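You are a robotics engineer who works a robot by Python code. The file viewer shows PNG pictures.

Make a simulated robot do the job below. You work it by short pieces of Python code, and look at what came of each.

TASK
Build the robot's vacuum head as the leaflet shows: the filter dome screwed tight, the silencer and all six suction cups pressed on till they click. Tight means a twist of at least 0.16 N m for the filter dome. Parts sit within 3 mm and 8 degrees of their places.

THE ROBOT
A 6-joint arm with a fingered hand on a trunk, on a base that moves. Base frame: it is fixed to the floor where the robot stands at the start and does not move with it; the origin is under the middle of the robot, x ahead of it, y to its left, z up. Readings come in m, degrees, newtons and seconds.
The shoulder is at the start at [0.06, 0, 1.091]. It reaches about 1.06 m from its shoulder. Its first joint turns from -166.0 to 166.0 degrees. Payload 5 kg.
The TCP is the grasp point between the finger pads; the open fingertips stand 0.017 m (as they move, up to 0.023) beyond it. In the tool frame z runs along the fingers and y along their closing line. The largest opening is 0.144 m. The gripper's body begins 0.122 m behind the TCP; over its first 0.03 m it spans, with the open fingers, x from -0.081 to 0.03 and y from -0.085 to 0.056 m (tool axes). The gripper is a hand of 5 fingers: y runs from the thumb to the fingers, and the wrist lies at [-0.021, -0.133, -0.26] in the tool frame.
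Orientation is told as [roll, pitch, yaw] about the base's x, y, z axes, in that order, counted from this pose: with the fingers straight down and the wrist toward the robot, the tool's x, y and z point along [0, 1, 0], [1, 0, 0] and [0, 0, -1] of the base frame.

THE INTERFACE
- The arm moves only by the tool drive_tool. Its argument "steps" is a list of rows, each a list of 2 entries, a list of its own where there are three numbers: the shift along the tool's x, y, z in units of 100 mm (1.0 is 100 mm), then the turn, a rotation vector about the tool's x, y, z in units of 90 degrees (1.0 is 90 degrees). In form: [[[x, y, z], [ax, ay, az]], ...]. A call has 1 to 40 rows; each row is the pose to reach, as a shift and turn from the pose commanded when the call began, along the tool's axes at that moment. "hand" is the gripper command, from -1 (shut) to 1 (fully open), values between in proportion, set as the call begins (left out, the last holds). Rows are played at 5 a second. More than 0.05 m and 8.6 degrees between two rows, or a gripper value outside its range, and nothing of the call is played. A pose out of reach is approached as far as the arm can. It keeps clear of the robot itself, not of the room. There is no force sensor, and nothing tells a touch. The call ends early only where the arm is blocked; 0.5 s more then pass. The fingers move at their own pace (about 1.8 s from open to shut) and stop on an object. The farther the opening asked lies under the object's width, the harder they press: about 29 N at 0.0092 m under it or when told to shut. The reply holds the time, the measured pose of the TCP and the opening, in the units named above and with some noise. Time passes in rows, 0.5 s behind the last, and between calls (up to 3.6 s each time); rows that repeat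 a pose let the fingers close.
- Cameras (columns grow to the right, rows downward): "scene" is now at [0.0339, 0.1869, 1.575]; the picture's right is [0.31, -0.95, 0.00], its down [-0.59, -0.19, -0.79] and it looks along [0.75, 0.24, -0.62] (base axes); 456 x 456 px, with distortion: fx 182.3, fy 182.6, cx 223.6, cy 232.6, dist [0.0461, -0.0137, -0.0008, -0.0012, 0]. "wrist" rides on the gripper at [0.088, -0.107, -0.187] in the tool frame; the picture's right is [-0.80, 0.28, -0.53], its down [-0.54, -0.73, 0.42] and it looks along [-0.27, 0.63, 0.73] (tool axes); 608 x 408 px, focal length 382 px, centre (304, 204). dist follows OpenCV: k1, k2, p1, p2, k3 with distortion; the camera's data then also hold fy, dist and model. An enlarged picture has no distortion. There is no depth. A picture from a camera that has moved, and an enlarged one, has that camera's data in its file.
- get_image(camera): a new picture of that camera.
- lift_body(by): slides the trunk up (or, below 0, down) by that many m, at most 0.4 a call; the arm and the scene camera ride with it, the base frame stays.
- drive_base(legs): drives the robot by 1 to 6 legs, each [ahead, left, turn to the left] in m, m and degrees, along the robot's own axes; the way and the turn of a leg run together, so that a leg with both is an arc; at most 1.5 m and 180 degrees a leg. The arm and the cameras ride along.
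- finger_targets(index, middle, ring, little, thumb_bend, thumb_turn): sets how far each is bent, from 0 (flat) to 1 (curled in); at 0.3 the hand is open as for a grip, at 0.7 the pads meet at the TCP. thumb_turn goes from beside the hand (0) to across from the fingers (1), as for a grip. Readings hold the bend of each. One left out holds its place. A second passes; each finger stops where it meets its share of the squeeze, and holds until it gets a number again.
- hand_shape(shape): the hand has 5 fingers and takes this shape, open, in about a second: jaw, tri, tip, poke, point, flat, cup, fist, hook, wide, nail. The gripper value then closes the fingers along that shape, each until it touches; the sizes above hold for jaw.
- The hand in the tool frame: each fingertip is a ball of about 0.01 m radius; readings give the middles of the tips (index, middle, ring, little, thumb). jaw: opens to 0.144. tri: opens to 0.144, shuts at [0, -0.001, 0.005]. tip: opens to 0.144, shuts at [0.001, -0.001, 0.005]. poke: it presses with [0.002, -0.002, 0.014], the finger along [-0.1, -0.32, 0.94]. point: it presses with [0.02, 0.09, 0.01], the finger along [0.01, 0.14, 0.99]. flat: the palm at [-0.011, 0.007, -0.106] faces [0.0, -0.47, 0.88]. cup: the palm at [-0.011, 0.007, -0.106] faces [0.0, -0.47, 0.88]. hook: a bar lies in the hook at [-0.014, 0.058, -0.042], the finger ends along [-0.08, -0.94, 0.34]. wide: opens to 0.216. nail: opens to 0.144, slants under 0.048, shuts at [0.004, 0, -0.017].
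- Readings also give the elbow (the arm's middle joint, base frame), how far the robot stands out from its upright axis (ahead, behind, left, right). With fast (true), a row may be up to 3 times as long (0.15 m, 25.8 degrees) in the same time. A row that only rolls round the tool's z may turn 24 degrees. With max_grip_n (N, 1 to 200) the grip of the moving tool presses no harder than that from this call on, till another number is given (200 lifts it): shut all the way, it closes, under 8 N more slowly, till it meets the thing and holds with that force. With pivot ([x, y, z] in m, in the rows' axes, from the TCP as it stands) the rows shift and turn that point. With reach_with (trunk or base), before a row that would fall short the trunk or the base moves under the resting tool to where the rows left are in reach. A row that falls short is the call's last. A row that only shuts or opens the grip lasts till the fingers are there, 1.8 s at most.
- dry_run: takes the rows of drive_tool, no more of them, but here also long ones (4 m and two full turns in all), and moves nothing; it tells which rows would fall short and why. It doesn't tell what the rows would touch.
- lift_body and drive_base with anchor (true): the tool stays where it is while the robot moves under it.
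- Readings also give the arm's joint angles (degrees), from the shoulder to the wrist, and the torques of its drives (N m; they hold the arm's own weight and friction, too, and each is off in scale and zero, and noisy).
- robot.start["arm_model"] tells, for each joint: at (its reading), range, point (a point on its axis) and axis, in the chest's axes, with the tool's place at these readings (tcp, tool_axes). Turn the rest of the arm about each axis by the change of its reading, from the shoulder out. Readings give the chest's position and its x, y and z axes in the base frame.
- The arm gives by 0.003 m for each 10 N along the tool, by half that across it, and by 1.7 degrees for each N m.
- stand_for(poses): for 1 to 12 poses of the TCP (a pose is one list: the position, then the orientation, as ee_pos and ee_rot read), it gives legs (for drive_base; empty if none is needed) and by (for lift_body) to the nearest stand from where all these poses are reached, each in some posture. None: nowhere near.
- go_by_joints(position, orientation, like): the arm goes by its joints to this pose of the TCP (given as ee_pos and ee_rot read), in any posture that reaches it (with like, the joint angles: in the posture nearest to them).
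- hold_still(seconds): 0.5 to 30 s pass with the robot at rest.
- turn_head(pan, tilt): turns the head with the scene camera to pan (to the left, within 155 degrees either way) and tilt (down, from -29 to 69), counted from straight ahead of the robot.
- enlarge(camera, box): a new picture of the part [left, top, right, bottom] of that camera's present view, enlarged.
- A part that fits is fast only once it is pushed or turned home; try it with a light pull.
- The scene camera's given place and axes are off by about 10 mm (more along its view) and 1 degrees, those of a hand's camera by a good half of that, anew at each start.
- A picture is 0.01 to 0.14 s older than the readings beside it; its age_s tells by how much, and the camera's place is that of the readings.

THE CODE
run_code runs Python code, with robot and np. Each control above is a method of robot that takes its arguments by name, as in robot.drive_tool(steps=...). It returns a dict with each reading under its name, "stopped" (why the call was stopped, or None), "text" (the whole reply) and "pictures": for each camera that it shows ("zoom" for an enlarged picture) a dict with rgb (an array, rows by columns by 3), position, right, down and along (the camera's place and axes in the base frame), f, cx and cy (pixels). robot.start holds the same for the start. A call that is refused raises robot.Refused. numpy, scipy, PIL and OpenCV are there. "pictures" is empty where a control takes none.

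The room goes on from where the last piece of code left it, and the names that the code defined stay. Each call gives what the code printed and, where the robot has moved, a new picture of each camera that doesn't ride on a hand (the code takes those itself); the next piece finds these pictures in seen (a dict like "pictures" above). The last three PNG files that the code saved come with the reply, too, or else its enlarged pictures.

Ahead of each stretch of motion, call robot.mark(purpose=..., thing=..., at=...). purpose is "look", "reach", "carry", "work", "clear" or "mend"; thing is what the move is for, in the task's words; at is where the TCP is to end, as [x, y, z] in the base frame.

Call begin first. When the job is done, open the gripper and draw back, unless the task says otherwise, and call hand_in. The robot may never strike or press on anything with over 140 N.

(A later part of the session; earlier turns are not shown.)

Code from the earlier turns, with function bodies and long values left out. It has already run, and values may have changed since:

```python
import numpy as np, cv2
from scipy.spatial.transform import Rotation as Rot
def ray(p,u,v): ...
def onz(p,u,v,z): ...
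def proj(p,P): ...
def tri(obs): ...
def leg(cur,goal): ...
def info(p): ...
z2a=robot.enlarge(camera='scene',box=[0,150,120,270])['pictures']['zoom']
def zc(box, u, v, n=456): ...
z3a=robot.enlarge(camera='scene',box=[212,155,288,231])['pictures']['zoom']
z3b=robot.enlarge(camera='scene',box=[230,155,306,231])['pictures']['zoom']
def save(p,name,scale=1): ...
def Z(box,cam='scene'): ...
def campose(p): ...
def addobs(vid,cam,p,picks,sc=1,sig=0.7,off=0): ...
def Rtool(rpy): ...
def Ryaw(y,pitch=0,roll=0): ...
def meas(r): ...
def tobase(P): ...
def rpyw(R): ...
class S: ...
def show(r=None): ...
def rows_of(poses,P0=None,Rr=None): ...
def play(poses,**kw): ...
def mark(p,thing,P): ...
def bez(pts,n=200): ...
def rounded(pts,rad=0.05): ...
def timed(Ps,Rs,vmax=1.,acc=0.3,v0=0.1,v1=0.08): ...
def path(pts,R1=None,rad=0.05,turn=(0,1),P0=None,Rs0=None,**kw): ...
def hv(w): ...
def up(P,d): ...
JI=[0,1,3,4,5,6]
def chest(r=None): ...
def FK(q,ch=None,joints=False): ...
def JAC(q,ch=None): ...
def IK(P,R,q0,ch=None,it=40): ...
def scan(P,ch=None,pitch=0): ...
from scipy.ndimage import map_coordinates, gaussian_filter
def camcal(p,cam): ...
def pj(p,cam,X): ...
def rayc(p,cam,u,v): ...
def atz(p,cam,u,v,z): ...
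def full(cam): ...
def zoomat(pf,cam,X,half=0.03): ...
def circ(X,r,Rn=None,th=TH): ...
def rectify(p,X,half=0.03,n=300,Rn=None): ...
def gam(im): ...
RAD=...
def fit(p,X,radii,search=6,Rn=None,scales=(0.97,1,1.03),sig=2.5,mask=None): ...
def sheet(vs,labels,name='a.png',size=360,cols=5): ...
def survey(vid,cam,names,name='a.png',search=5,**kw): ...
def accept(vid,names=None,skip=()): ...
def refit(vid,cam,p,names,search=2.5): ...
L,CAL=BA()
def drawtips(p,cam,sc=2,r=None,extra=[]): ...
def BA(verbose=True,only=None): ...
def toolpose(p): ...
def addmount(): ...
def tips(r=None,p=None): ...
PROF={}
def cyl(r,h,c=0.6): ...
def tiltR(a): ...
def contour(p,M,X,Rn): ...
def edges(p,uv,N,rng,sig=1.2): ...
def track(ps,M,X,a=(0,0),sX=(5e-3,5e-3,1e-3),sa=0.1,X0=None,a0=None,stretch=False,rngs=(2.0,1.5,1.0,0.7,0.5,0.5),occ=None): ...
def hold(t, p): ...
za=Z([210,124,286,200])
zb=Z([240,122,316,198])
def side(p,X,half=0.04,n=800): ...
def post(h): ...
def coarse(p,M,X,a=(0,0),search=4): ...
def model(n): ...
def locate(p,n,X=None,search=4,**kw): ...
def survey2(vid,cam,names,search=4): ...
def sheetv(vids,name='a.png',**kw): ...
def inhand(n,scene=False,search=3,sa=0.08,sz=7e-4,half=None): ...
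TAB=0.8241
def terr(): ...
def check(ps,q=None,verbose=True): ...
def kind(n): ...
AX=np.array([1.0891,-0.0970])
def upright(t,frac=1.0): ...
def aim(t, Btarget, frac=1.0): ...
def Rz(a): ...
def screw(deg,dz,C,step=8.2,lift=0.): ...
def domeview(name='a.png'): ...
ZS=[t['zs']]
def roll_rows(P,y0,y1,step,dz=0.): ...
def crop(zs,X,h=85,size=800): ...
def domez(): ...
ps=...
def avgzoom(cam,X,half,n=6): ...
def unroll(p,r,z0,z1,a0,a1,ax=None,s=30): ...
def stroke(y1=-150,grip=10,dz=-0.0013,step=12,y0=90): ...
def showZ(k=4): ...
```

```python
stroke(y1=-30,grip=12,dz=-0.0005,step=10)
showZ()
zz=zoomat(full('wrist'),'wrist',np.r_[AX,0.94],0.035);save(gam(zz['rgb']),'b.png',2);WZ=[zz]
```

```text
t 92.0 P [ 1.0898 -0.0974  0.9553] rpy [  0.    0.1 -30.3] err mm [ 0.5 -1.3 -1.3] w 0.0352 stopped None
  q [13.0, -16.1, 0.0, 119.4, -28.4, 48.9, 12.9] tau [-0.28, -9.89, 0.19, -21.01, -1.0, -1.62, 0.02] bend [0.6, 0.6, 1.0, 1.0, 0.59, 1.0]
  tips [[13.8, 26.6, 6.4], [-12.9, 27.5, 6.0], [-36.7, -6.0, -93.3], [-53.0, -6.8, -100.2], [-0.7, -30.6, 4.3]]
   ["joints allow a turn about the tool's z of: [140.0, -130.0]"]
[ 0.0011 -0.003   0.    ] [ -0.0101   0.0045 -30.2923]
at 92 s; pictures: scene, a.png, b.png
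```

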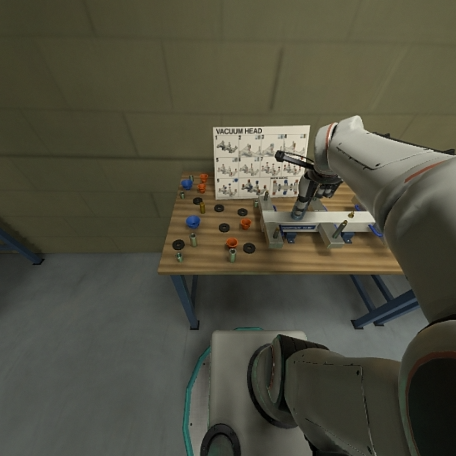

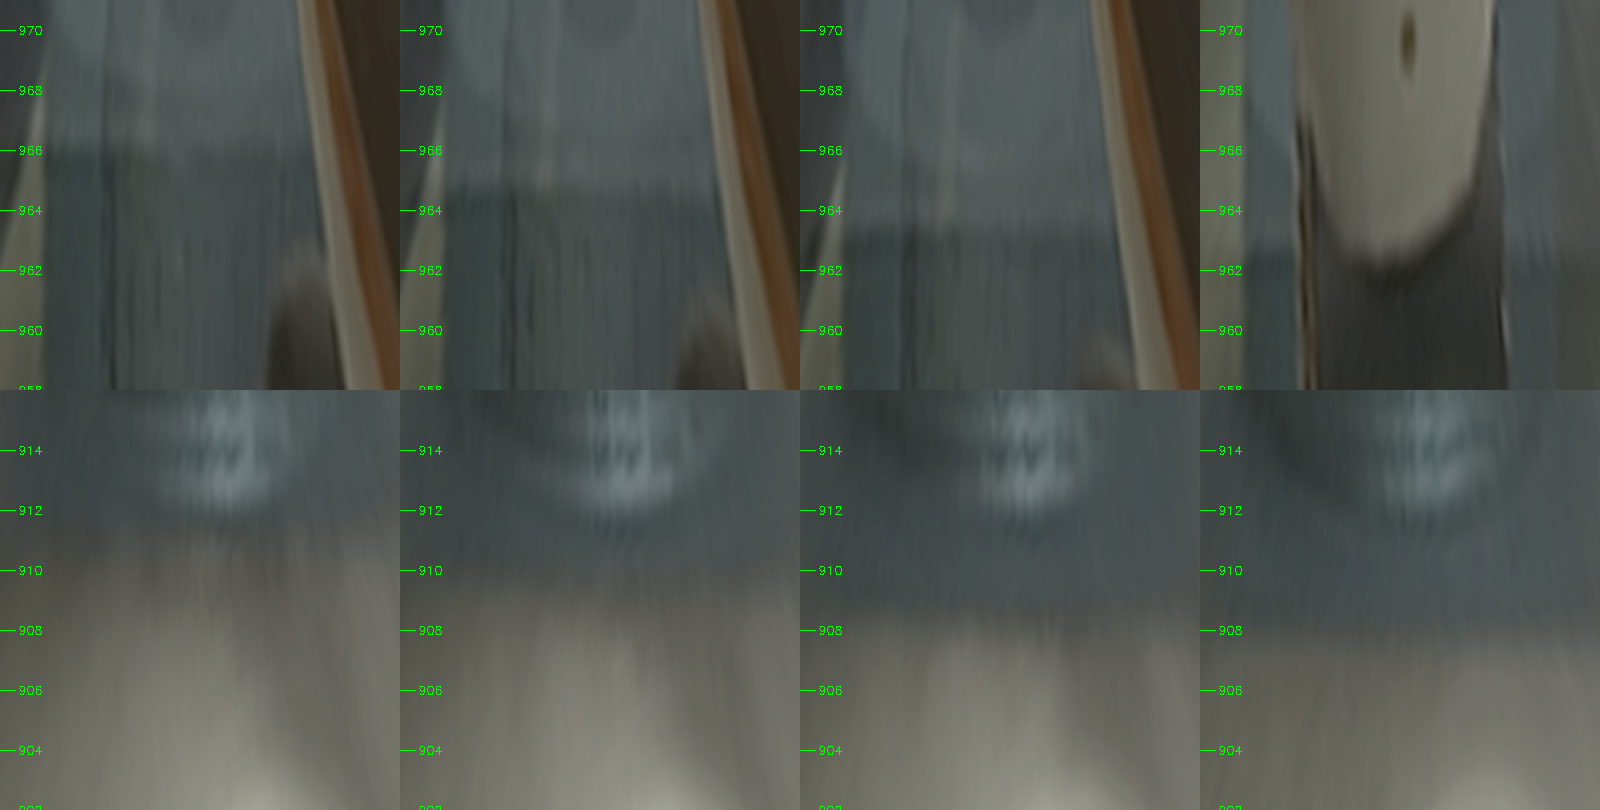

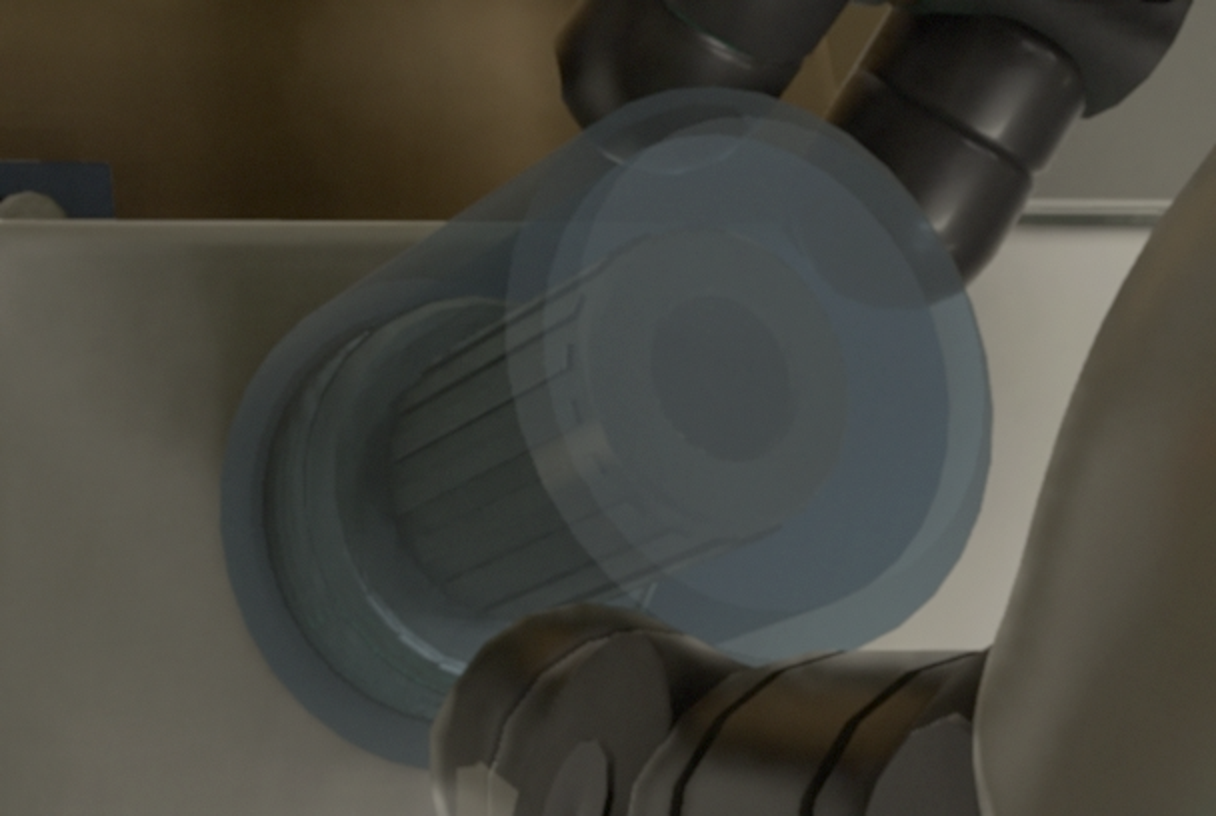

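```python
def turnmore(y0,y1,step=7,dz=0):
    n=int(np.ceil(abs(y1-y0)/step));play([(S.P+[0,0,dz*(i+1)/n],Ryaw(y0+(y1-y0)*(i+1)/n)) for i in range(n)]);show();print(terr(),rpyw(toolpose(full('wrist'))[1]))
    ZS.append(avgzoom('scene',np.r_[AX,0.94],0.04));showZ()
    zz=avgzoom('wrist',np.r_[AX,0.94],0.035,3);save(gam(zz['rgb']),'b.png',2);WZ.append(zz)
turnmore(-30,-75,dz=-0.0002)
```

```text
t 93.7 P [ 1.0892 -0.0957  0.9548] rpy [  0.1  -0.  -74.5] err mm [-0.1  0.4 -1.6] w 0.0346 stopped None
  q [0.5, -6.1, 0.0, 110.1, -61.8, 81.9, 62.6] tau [1.87, -11.4, 0.83, -19.15, -3.04, -0.29, 0.24] bend [0.61, 0.6, 1.0, 1.0, 0.6, 1.0]
  tips [[12.6, 25.3, 5.8], [-12.7, 27.4, 5.9], [-36.7, -6.0, -93.3], [-53.0, -6.8, -100.2], [-3.1, -30.3, 3.9]]
   ["joints allow a turn about the tool's z of: [90.0, -170.0]"]
[ 0.0015 -0.0028  0.0015] [  0.0746  -0.1186 -74.5215]
at 94 s; pictures: scene, a.png, b.png
```

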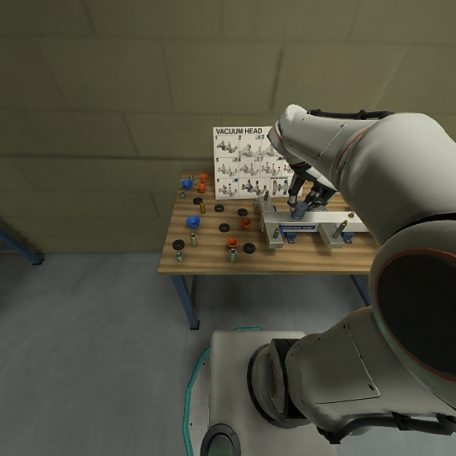

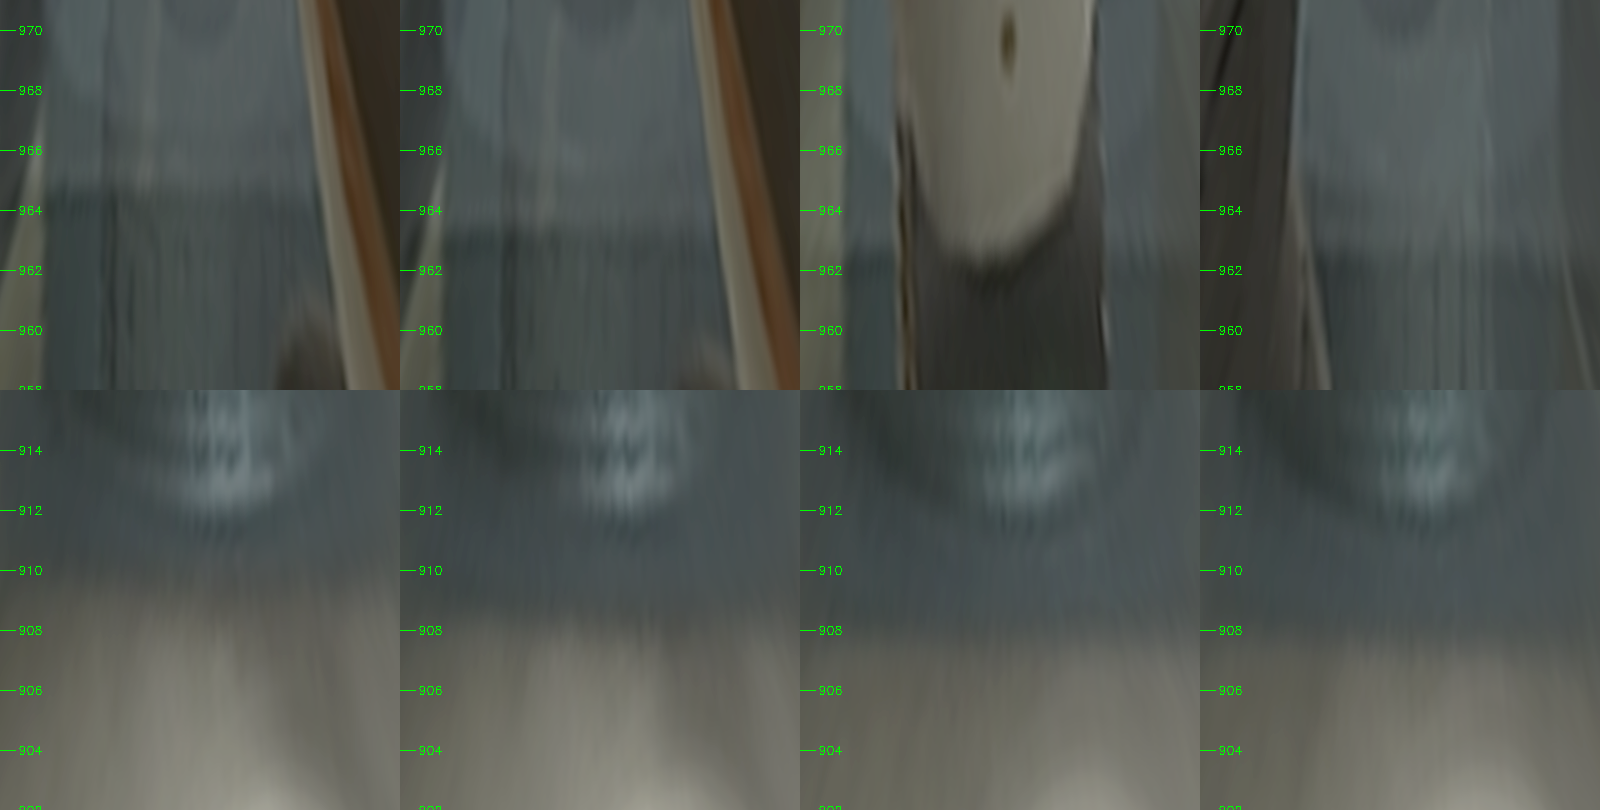

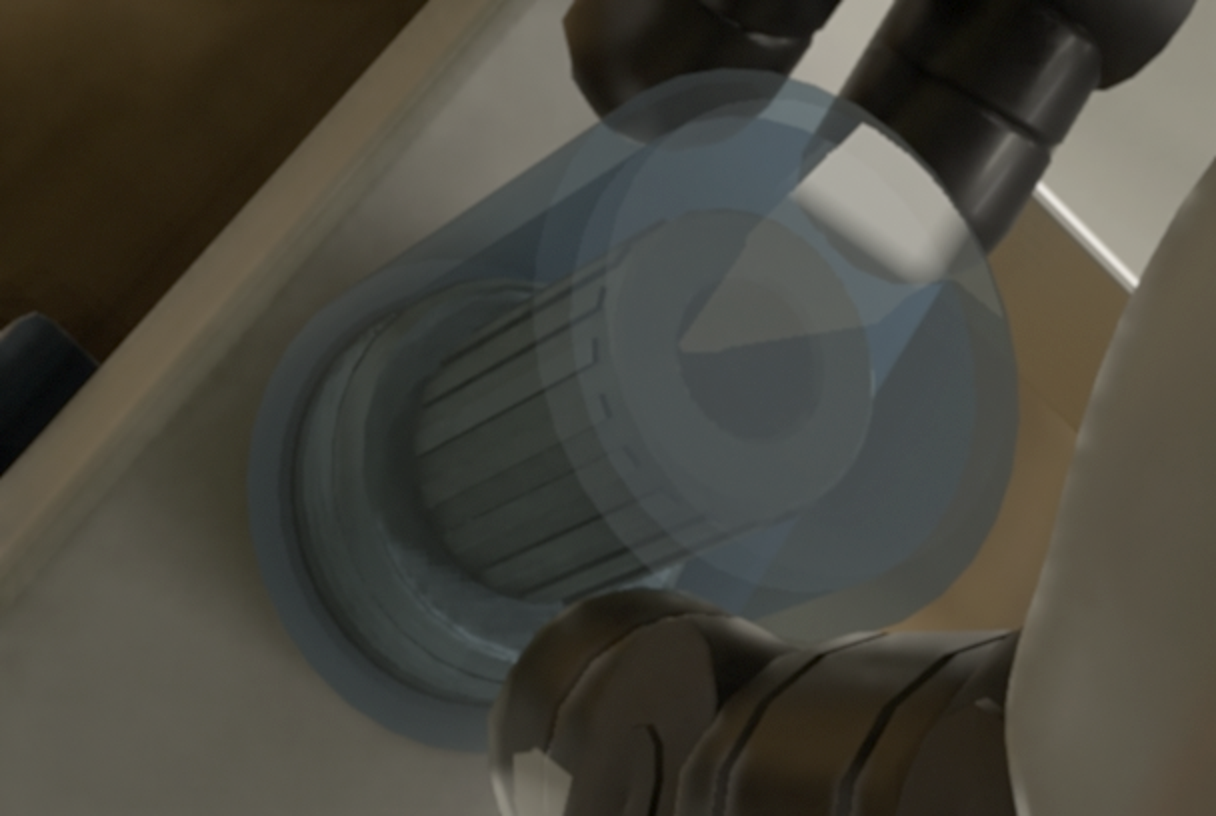

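```python
turnmore(-75,-92,step=5)
def toplook(z):
    ff=fit(z,L['fm'],RAD['fm'],3);im=rectify(z,np.r_[ff['X'][:2],0.9658],0.026,640).astype(float)
    g=im.mean(2);g=g-gaussian_filter(g,14);return np.repeat(np.clip(128+g*14,0,255)[...,None],3,2).astype(np.uint8)
save(np.hstack([toplook(z) for z in WZ]),'c.png')
```

```text
t 94.8 P [ 1.091  -0.1004  0.9554] rpy [  0.1  -0.3 -91.2] err mm [ 1.7 -4.3 -1. ] w 0.035 stopped None
  q [-1.0, -0.4, 0.0, 104.1, -67.0, 96.2, 71.1] tau [-2.41, -12.3, 0.36, -20.55, -2.64, -1.32, 0.58] bend [0.6, 0.61, 1.0, 1.0, 0.6, 1.0]
  tips [[12.2, 26.8, 6.0], [-12.7, 26.0, 6.0], [-36.7, -6.0, -93.3], [-53.0, -6.8, -100.2], [-4.1, -30.9, 4.0]]
   ["joints allow a turn about the tool's z of: [70.0, -190.0]"]
[ 0.002  -0.0058  0.0002] [  0.1555  -0.3693 -91.203 ]
at 95 s; pictures: scene, a.png, b.png, c.png
```

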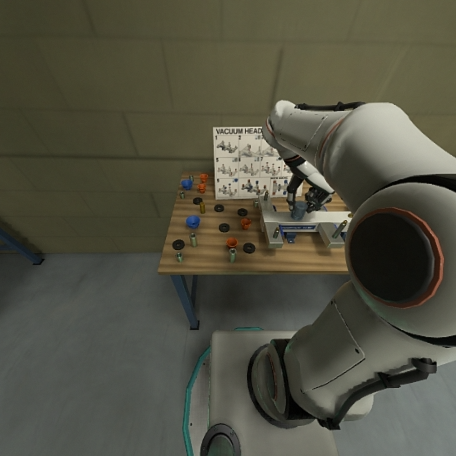

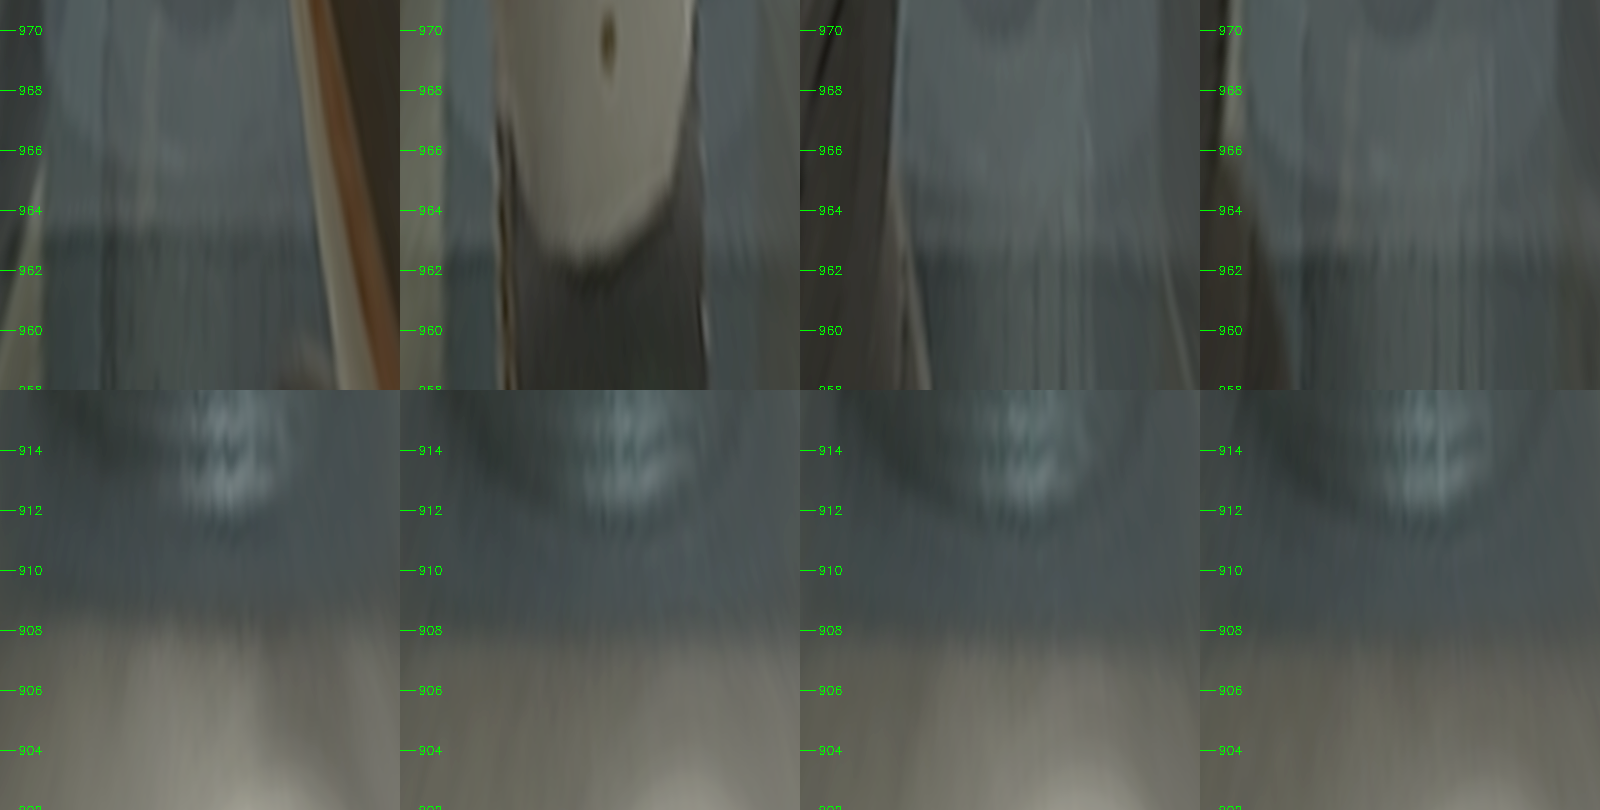

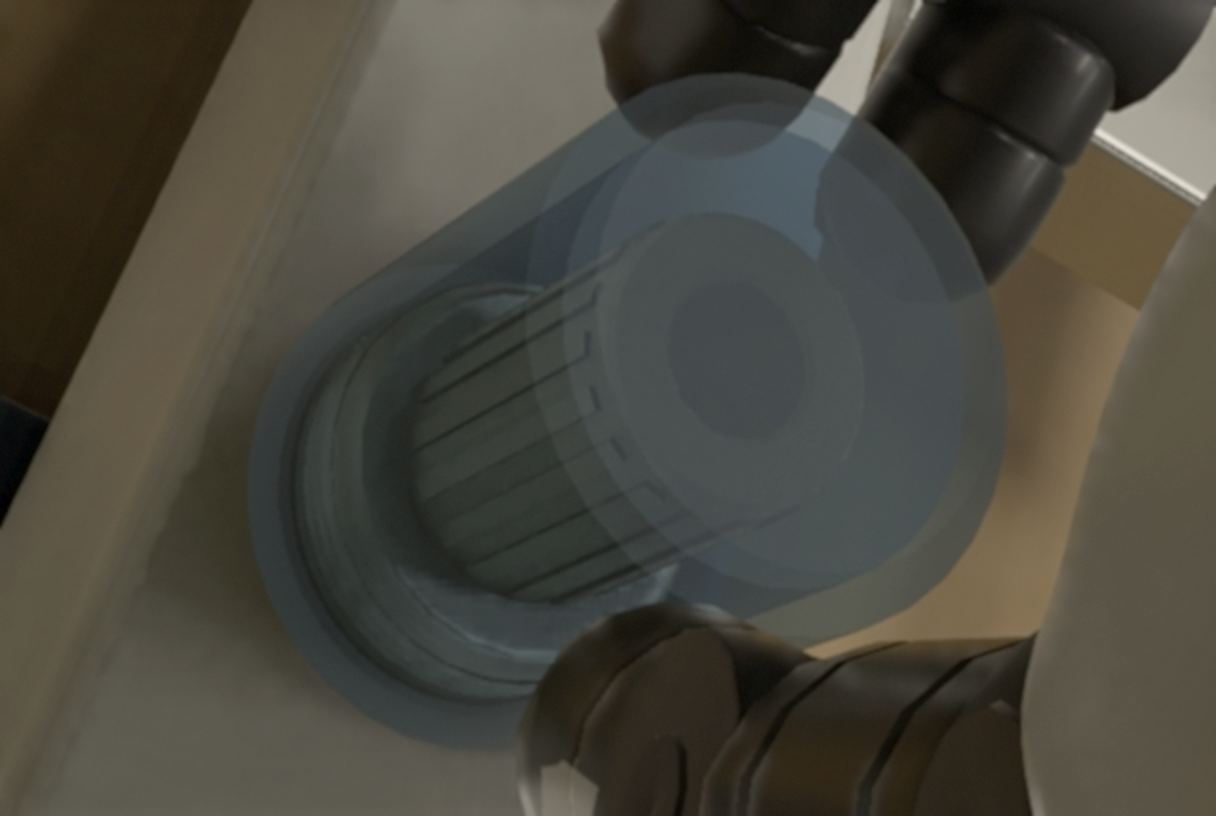

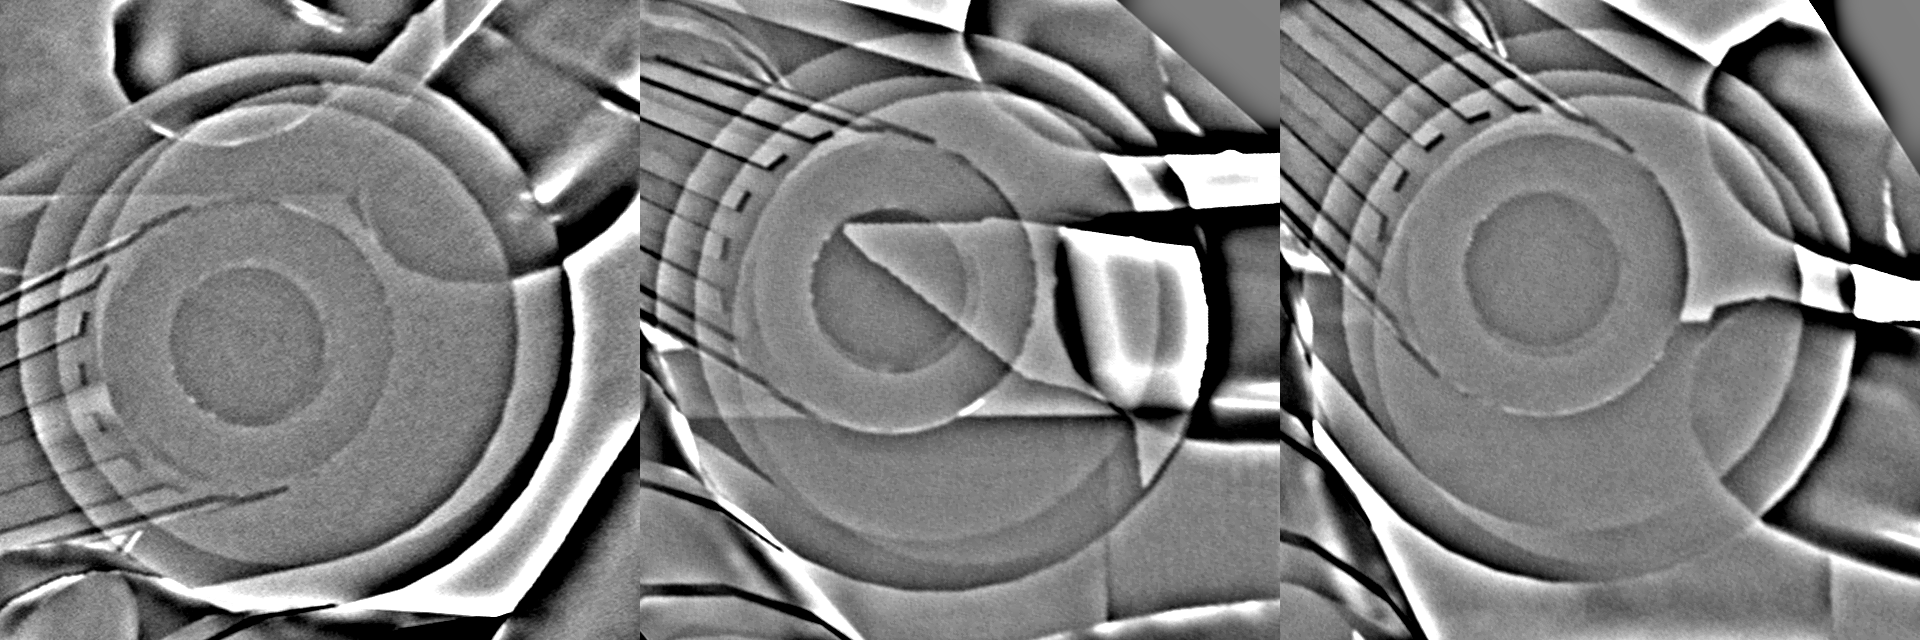

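```python
rl=S.r
mark('clear','filter dome',S.P)
play([(S.P,S.R)],hand=hv(0.056));show();print(terr(),rpyw(toolpose(full('wrist'))[1]))
J=JAC(np.array(rl['joint angles']))[0];dt=(np.array(rl['joint torques'])-np.array(S.r['joint torques']))[JI]
sn=np.array([0.5,0.5,0.5,0.2,0.12,0.05]);pr=np.array([8,8,8,0.1,0.1,1.])
Hh=(J/sn**2)@J.T+np.diag(1/pr**2);w=np.linalg.solve(Hh,(J/sn**2)@dt);print('wrench',w,'sd',np.sqrt(np.diag(np.linalg.inv(Hh))))
ZS.append(avgzoom('scene',np.r_[AX,0.94],0.04));showZ()
save(crop(ZS[-1],np.r_[AX,0.94]),'b.png')
```

```text
t 96.5 P [ 1.0888 -0.0982  0.9564] rpy [ -0.   -0.3 -92. ] err mm [-0.5 -2.1 -0. ] w 0.0556 stopped None
  q [-1.0, 0.2, 0.0, 103.5, -67.3, 97.0, 71.3] tau [-0.64, -12.65, 0.63, -18.46, -3.12, -0.87, 0.05] bend [0.54, 0.54, 0.95, 0.97, 0.54, 1.0]
  tips [[13.0, 37.9, 6.9], [-12.7, 38.1, 6.1], [-36.5, -10.4, -78.4], [-51.9, -11.4, -90.1], [-0.4, -39.4, 4.2]]
   ["joints allow a turn about the tool's z of: [70.0, -190.0]"]
[ 0.0013 -0.0035  0.0012] [ -0.026   -0.2916 -92.0329]
wrench [-2.9196  4.8773  0.4849 -0.015  -0.014  -0.4321] sd [0.7151 0.6375 0.8172 0.0983 0.0969 0.0767]
at 97 s; pictures: scene, a.png, b.png
```

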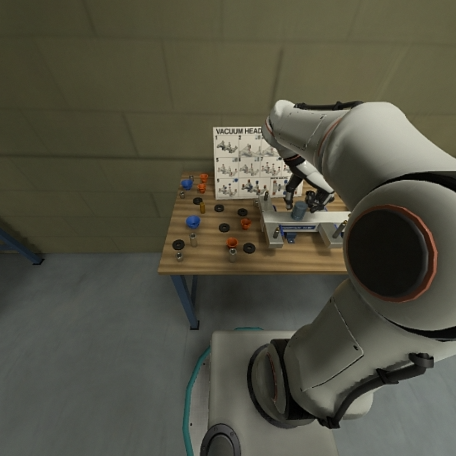

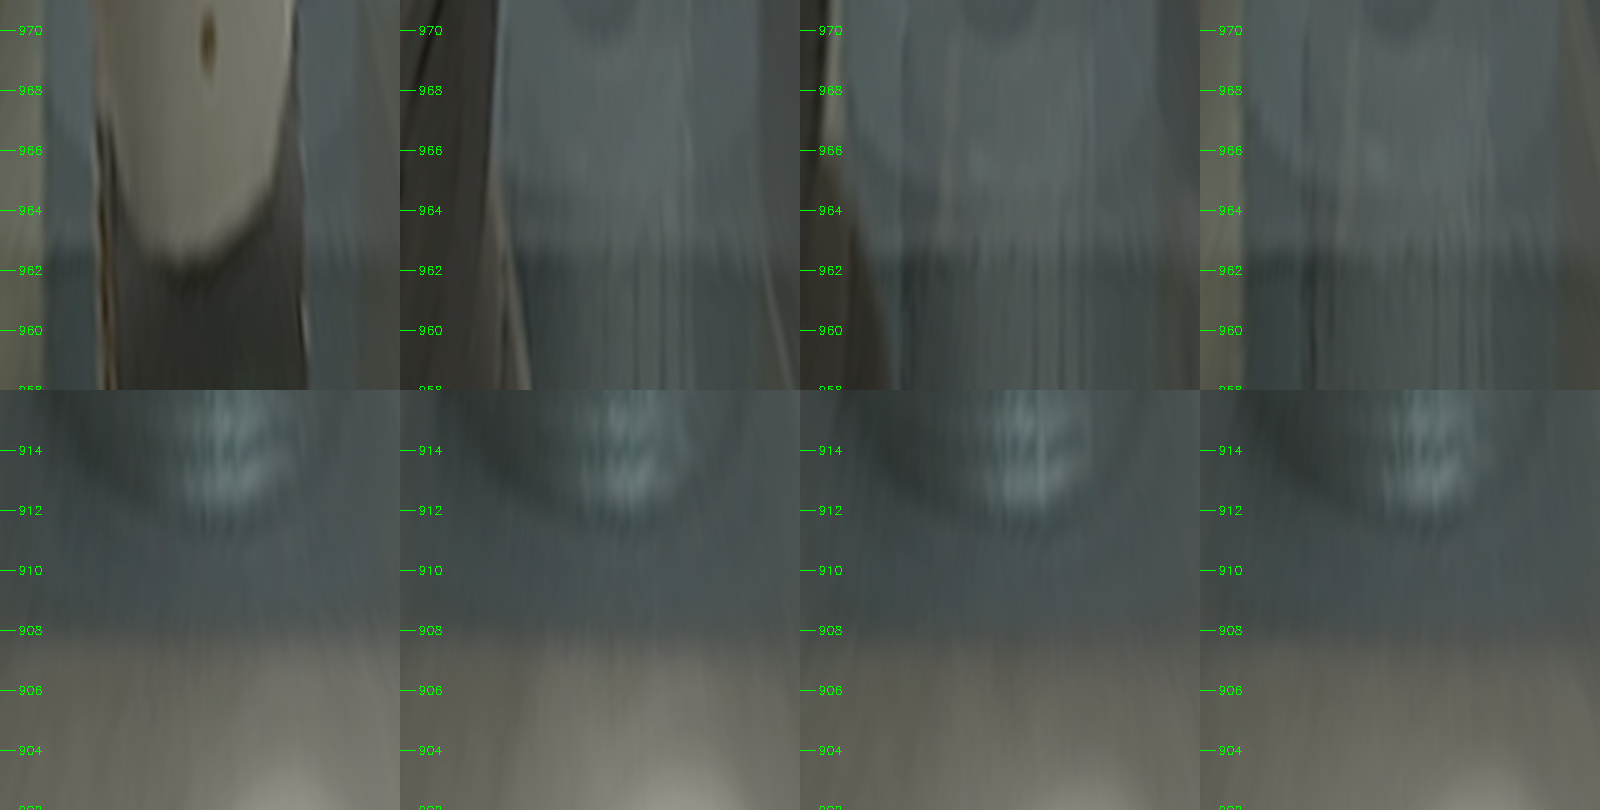

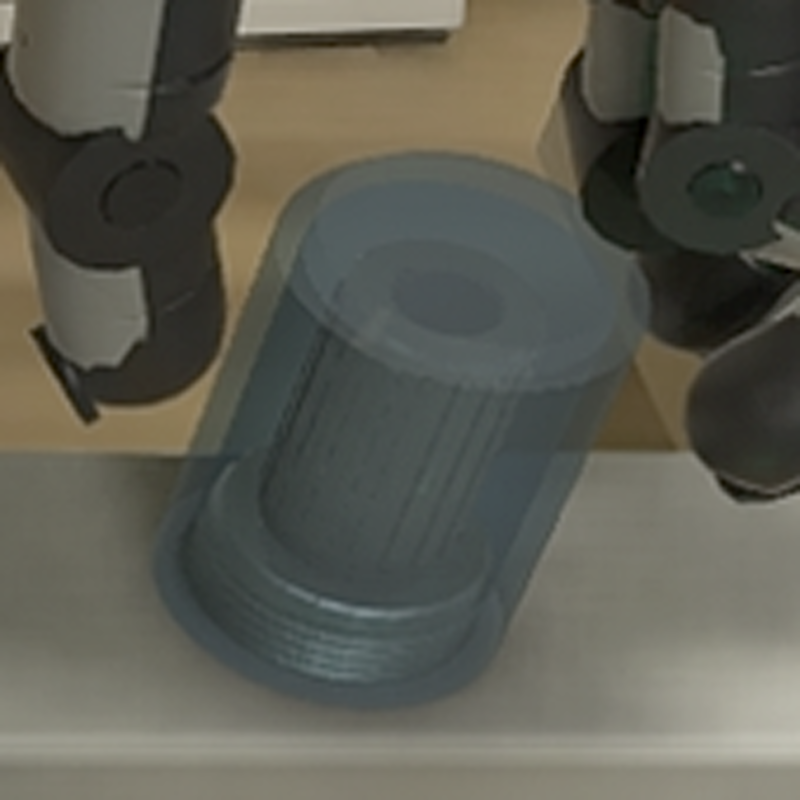

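```python
def tric(obs):
    Am=np.zeros((3,3));b=np.zeros(3)
    for p,u,v in obs:
        o,d=rayc(p,p.get('cam','scene'),u,v);M=np.eye(3)-np.outer(d,d);Am+=M;b+=M@o
    return np.linalg.solve(Am,b)
LTL=tric([(z3a,28/2.2,138/2.2),(za,40/2.1,46/2.1),(z2a,12,260)]);LTR=tric([(z3b,882/2.2,114/2.2),(zb,871/2.1,55/2.1),(z2a,244,35)])
LBL=atz(z3a,'scene',56/2.2,905/2.2,TAB+0.003);LBR=atz(z3b,'scene',808/2.2,870/2.2,TAB+0.003);print(LTL,LTR,LBL,LBR)
PROF['sil']=dict(prof=[(8.6,0),(10.3,-1.7),(10.3,-48.3)],top=[8.6])
Rg=Ryaw(18);OFF=np.array([0.0012,-0.0015,0]);EG=np.array([0.0010,-0.0010,0])
G=L['sil']+[0,0,-0.008]-Rg@OFF-EG
ps=path([up(S.P,0.085),up(G,0.15),G],Rg,rad=[0.05,0.1],turn=(0.1,0.85));assert check(ps)
mark('reach','silencer',G)
play(ps,hand=hv(0.052));show();print(terr())
z=zoomat(full('wrist'),'wrist',L['sil']-[0,0,0.024],0.03)
X=coarse(z,PROF['sil'],L['sil']);t=track(z,PROF['sil'],X,sX=(3e-3,3e-3,1e-5),sa=1e-5,stretch=True,rngs=(1,.7,.5,.4));print(t['X']-L['sil'],t['st'],t['good']);save(t['vis'][0],'a.png')
P,R=toolpose(z);print('in tool',R.T@(t['X']-P))
```

```text
[0.7725 0.2538 1.0879] [1.1891 0.2757 1.0892] [0.7811 0.107  0.8271] [1.2003 0.1311 0.8271]
rows 20 ik err 0.0000 min sv 0.047 max step [3. 2. 0. 4. 8. 6. 9.] end [-21.  11.   0. 103. -12.  33.  -3.] min j6 33 max j4 104
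t 101.5 P [0.7244 0.0212 0.8628] rpy [ 0.   0.2 18. ] err mm [-0.1 -1.2 -1.7] w 0.0509 stopped None
  q [-20.7, 11.1, 0.0, 103.6, -12.0, 32.9, -3.0] tau [-0.44, -17.85, 0.81, -20.67, 0.01, -1.9, 0.04] bend [0.55, 0.55, 0.95, 0.96, 0.56, 1.0]
  tips [[12.5, 36.3, 5.6], [-12.0, 35.4, 5.8], [-35.0, -10.1, -77.4], [-51.5, -12.3, -87.2], [0.0, -36.4, 4.5]]
   ["joints allow a turn about the tool's z of: [130.0, 0.0]"]
[0.0009 0.0002 0.0001]
[0.0001 0.0008 0.    ] [0.0137 0.0105] 0.8013698630136986
in tool [ 0.0011 -0.002  -0.0079]
at 102 s; pictures: scene, a.png
```

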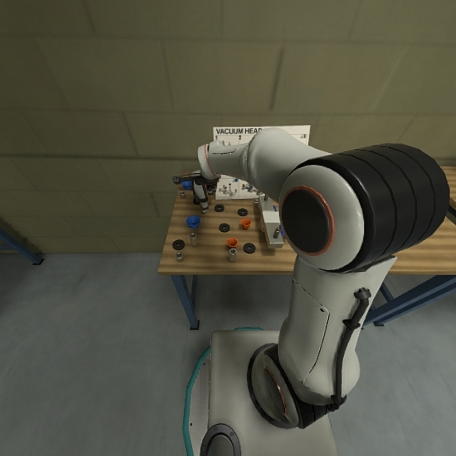

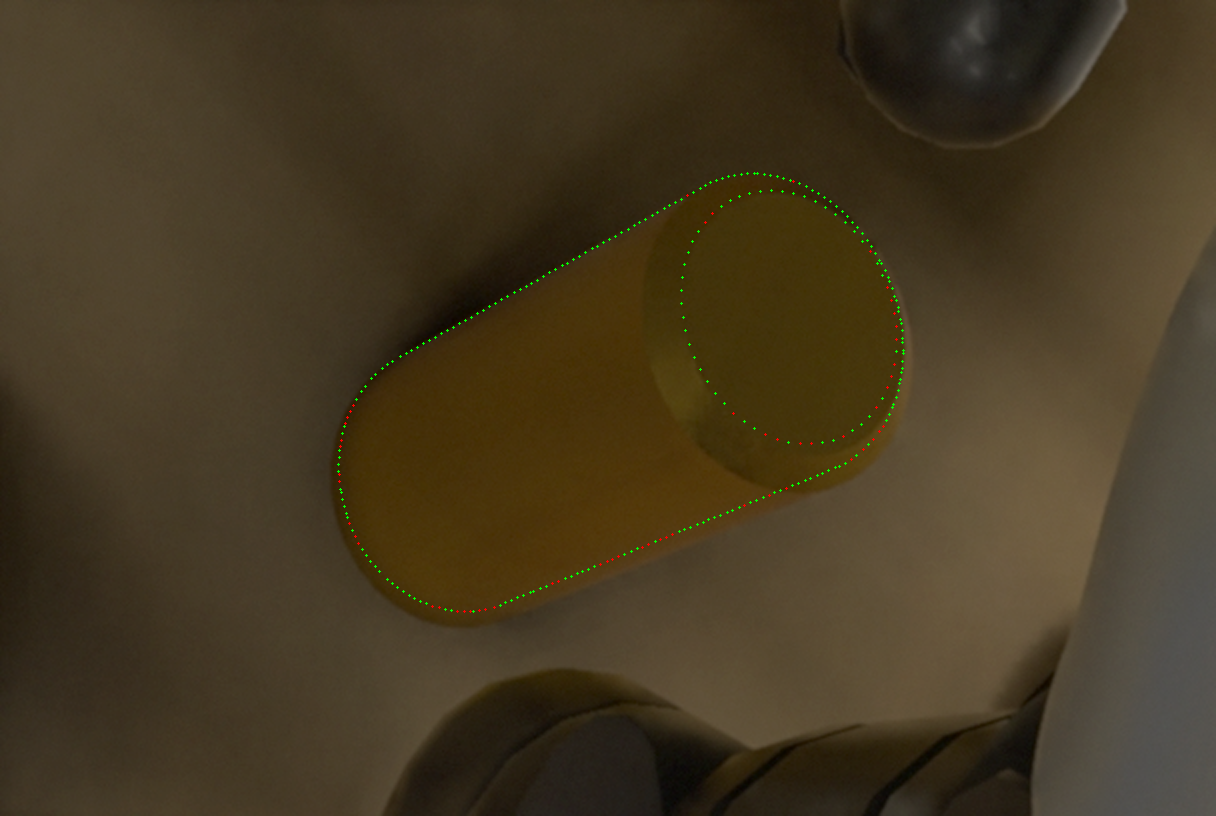

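```python
def edges(p,uv,N,rng,sig=1.5):
    key=('sm',sig)
    if key not in p: p[key]=gaussian_filter(np.sqrt(np.asarray(p['rgb'],float)+4),(sig,sig,0))
    f=p[key];s=np.arange(-rng,rng+0.01,0.5);Tn=np.stack([-N[:,1],N[:,0]],1);prof=0
    for t in (-4,-2,0,2,4):
        xy=uv[:,None]+N[:,None]*s[None,:,None]+Tn[:,None]*t
        prof=prof+np.stack([map_coordinates(f[...,k],[xy[...,1],xy[...,0]],order=1,mode='nearest') for k in range(3)],-1)/5
    g=np.linalg.norm(np.gradient(prof,0.5,axis=1),axis=-1)
    loc=np.zeros_like(g,bool);loc[:,1:-1]=(g[:,1:-1]>=g[:,:-2])&(g[:,1:-1]>g[:,2:])
    sc=g/(g+0.3)*loc*np.exp(-0.5*(s/(0.9*rng))**2);i=sc.argmax(1);gi=g[np.arange(len(g)),i]
    H,W=f.shape[:2];ok=(gi>0.045)&(uv[:,0]>2)&(uv[:,0]<W-3)&(uv[:,1]>2)&(uv[:,1]<H-3)&loc[np.arange(len(g)),i]
    return s[i],np.where(ok,gi/(gi+0.08),0)
PROF['sil']=dict(prof=[(8.9,0),(10.9,-2),(10.9,-49)],top=[8.9,(10.9,-2)])
z=avgzoom('wrist',L['sil']-[0,0,0.024],0.03,3)
X=coarse(z,PROF['sil'],L['sil']);t=track(z,PROF['sil'],X,sX=(3e-3,3e-3,1e-5),sa=1e-5,stretch=True,rngs=(1,.7,.5,.4));print(t['X']-L['sil'],t['st'],t['good']);save(t['vis'][0],'a.png')
PROF['sil']['prof']=[(r*(1+t['st'][1]),z_*(1+t['st'][0])) for r,z_ in PROF['sil']['prof']]
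P,R=toolpose(z);S.hX=R.T@(t['X']-P);S.hA=R.T@[0,0,1];print('in tool',S.hX)
play([(S.P,S.R)],hand=-1,max_grip_n=18);show()
t=inhand('sil');save(t['vis'][0],'b.png')
```

```text
[0.0006 0.0007 0.    ] [0.0211 0.005 ] 0.9138461538461539
in tool [ 0.0006 -0.0022 -0.0079]
t 103.4 P [0.7244 0.0213 0.8628] rpy [-0.1  0.2 18. ] err mm [-0.1 -1.1 -1.7] w 0.0095 stopped None
  q [-20.7, 11.1, 0.0, 103.5, -12.0, 32.9, -3.0] tau [-0.48, -16.84, 0.39, -19.77, -0.06, -1.91, 0.05] bend [0.68, 0.69, 0.95, 0.96, 0.64, 1.0]
  tips [[13.6, 9.9, 6.0], [-11.4, 12.1, 4.9], [-34.9, -10.0, -79.5], [-51.9, -11.9, -87.7], [0.4, -22.1, 3.9]]
   ["joints allow a turn about the tool's z of: [130.0, 0.0]"]
part top [0.7266 0.0192 0.873 ] bottom [0.727  0.0193 0.823 ] tilt [ 0.1 -0.4] good 0.79 | tool err [0.9 0.3 0.2]
in hand [-0.  -3.6 -8.3] tilt deg [0.3 0. ]
at 103 s; pictures: scene, a.png, b.png
```

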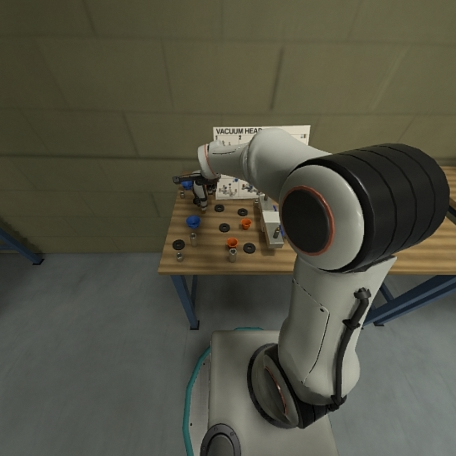

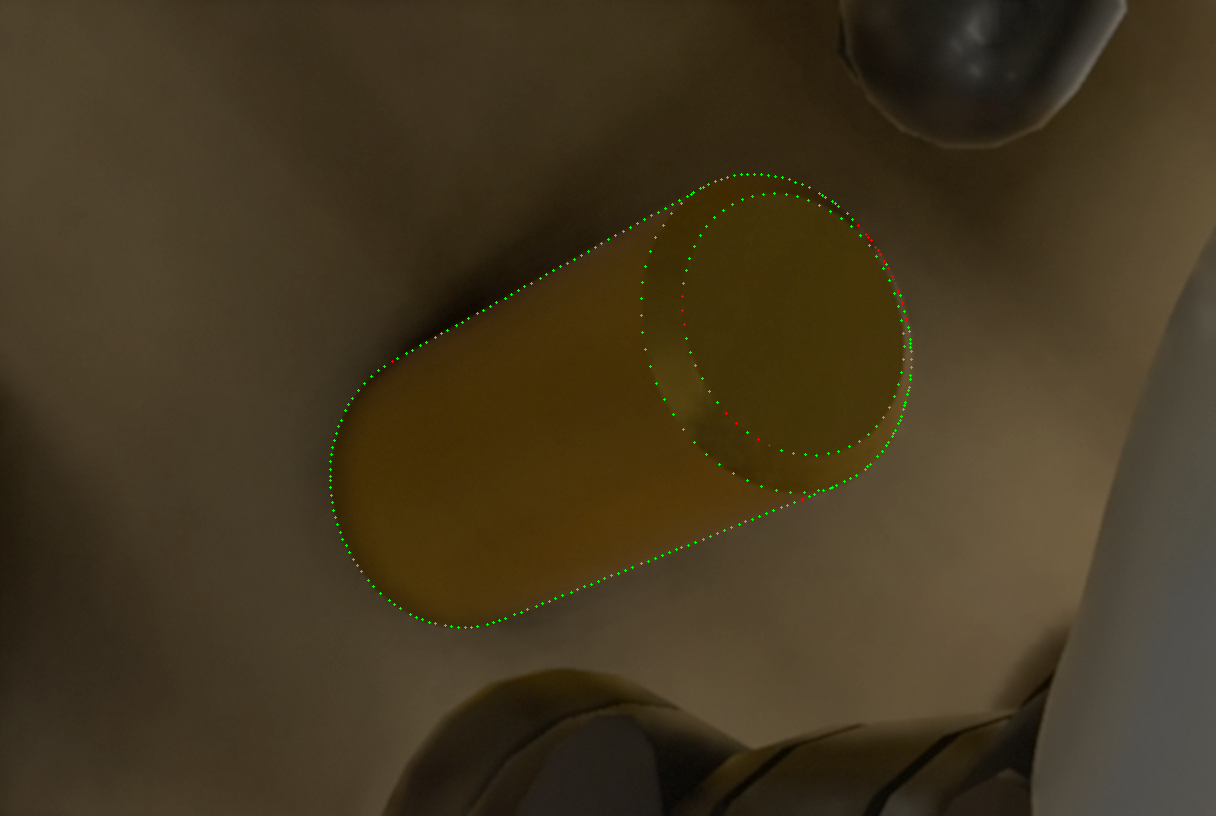

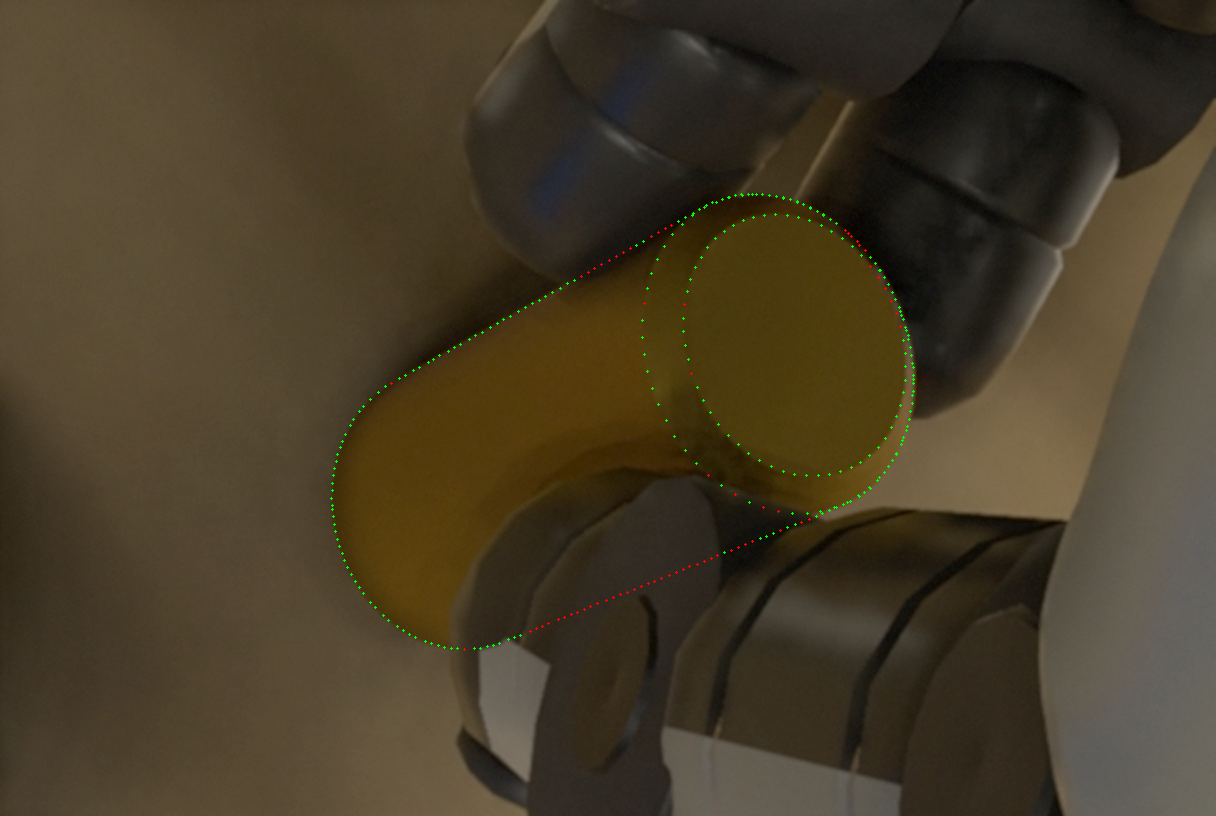

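```python
def hgt(n): return -np.array(model(n)['prof'])[:,1].min()/1000
def hover(post,n,yaw,gap=0.03,E=(0.001,-0.0015,0)):
    R=Ryaw(yaw);ax=R@S.hA;R=Rot.from_rotvec(np.cross(ax,[0,0,1.])*0.7).as_matrix()@R
    return L[post]+[0,0,gap]-R@(S.hX-S.hA*hgt(n))-np.array(E),R
H,Rp=hover('psil','sil',-30,0.028)
ps=path([np.r_[S.P[:2],1.055],np.r_[H[:2],1.055],H],Rp,rad=[0.12,0.055],turn=(0.1,0.92));assert check(ps)
mark('carry','silencer',H)
play(ps);show()
t=inhand('sil');save(t['vis'][0],'a.png')
survey2('w10','wrist',['psil','pFM']);survey2('s10','scene',['psil','pFM','pNM']);sheetv(['w10','s10'],'b.png',size=390)
save(gam(full('wrist')['rgb']),'c.png',1.5)
```

```text
rows 20 ik err 0.0000 min sv 0.049 max step [5. 3. 0. 4. 5. 7. 2.] end [ 39.  -1.   0.  99.  -6.  53. -27.] min j6 33 max j4 104
t 108.5 P [ 1.2895 -0.0937  0.9959] rpy [  0.4   0.1 -30.1] err mm [ 0.2 -2.3  0.7] w 0.0059 stopped None
  q [39.2, -1.3, 0.0, 99.6, -6.0, 52.9, -26.7] tau [-0.77, -14.47, 0.63, -22.04, 0.71, -1.88, 0.16] bend [0.69, 0.7, 1.0, 1.0, 0.65, 1.0]
  tips [[12.1, 10.0, 7.3], [-12.5, 10.7, 4.9], [-35.4, -7.0, -92.5], [-51.6, -8.2, -100.3], [0.8, -20.7, 4.3]]
   ["joints allow a turn about the tool's z of: [120.0, -100.0]"]
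part top [ 1.291  -0.0949  1.0045] bottom [ 1.2914 -0.0968  0.9545] tilt [-2.2 -0.4] good 0.77 | tool err [ 2.5 -1.4  1.3]
in hand [-0.3 -2.3 -8.1] tilt deg [1.8 1.6]
  psil [ 2.2 -0.7] 0.92;  pFM [ 1.3 -0.3] 0.83;
  psil [-0.1 -0.2] 0.36;  pFM [0.5 0.4] 0.54;  pNM [0.1 0.1] 0.42;
at 109 s; pictures: scene, a.png, b.png, c.png
```

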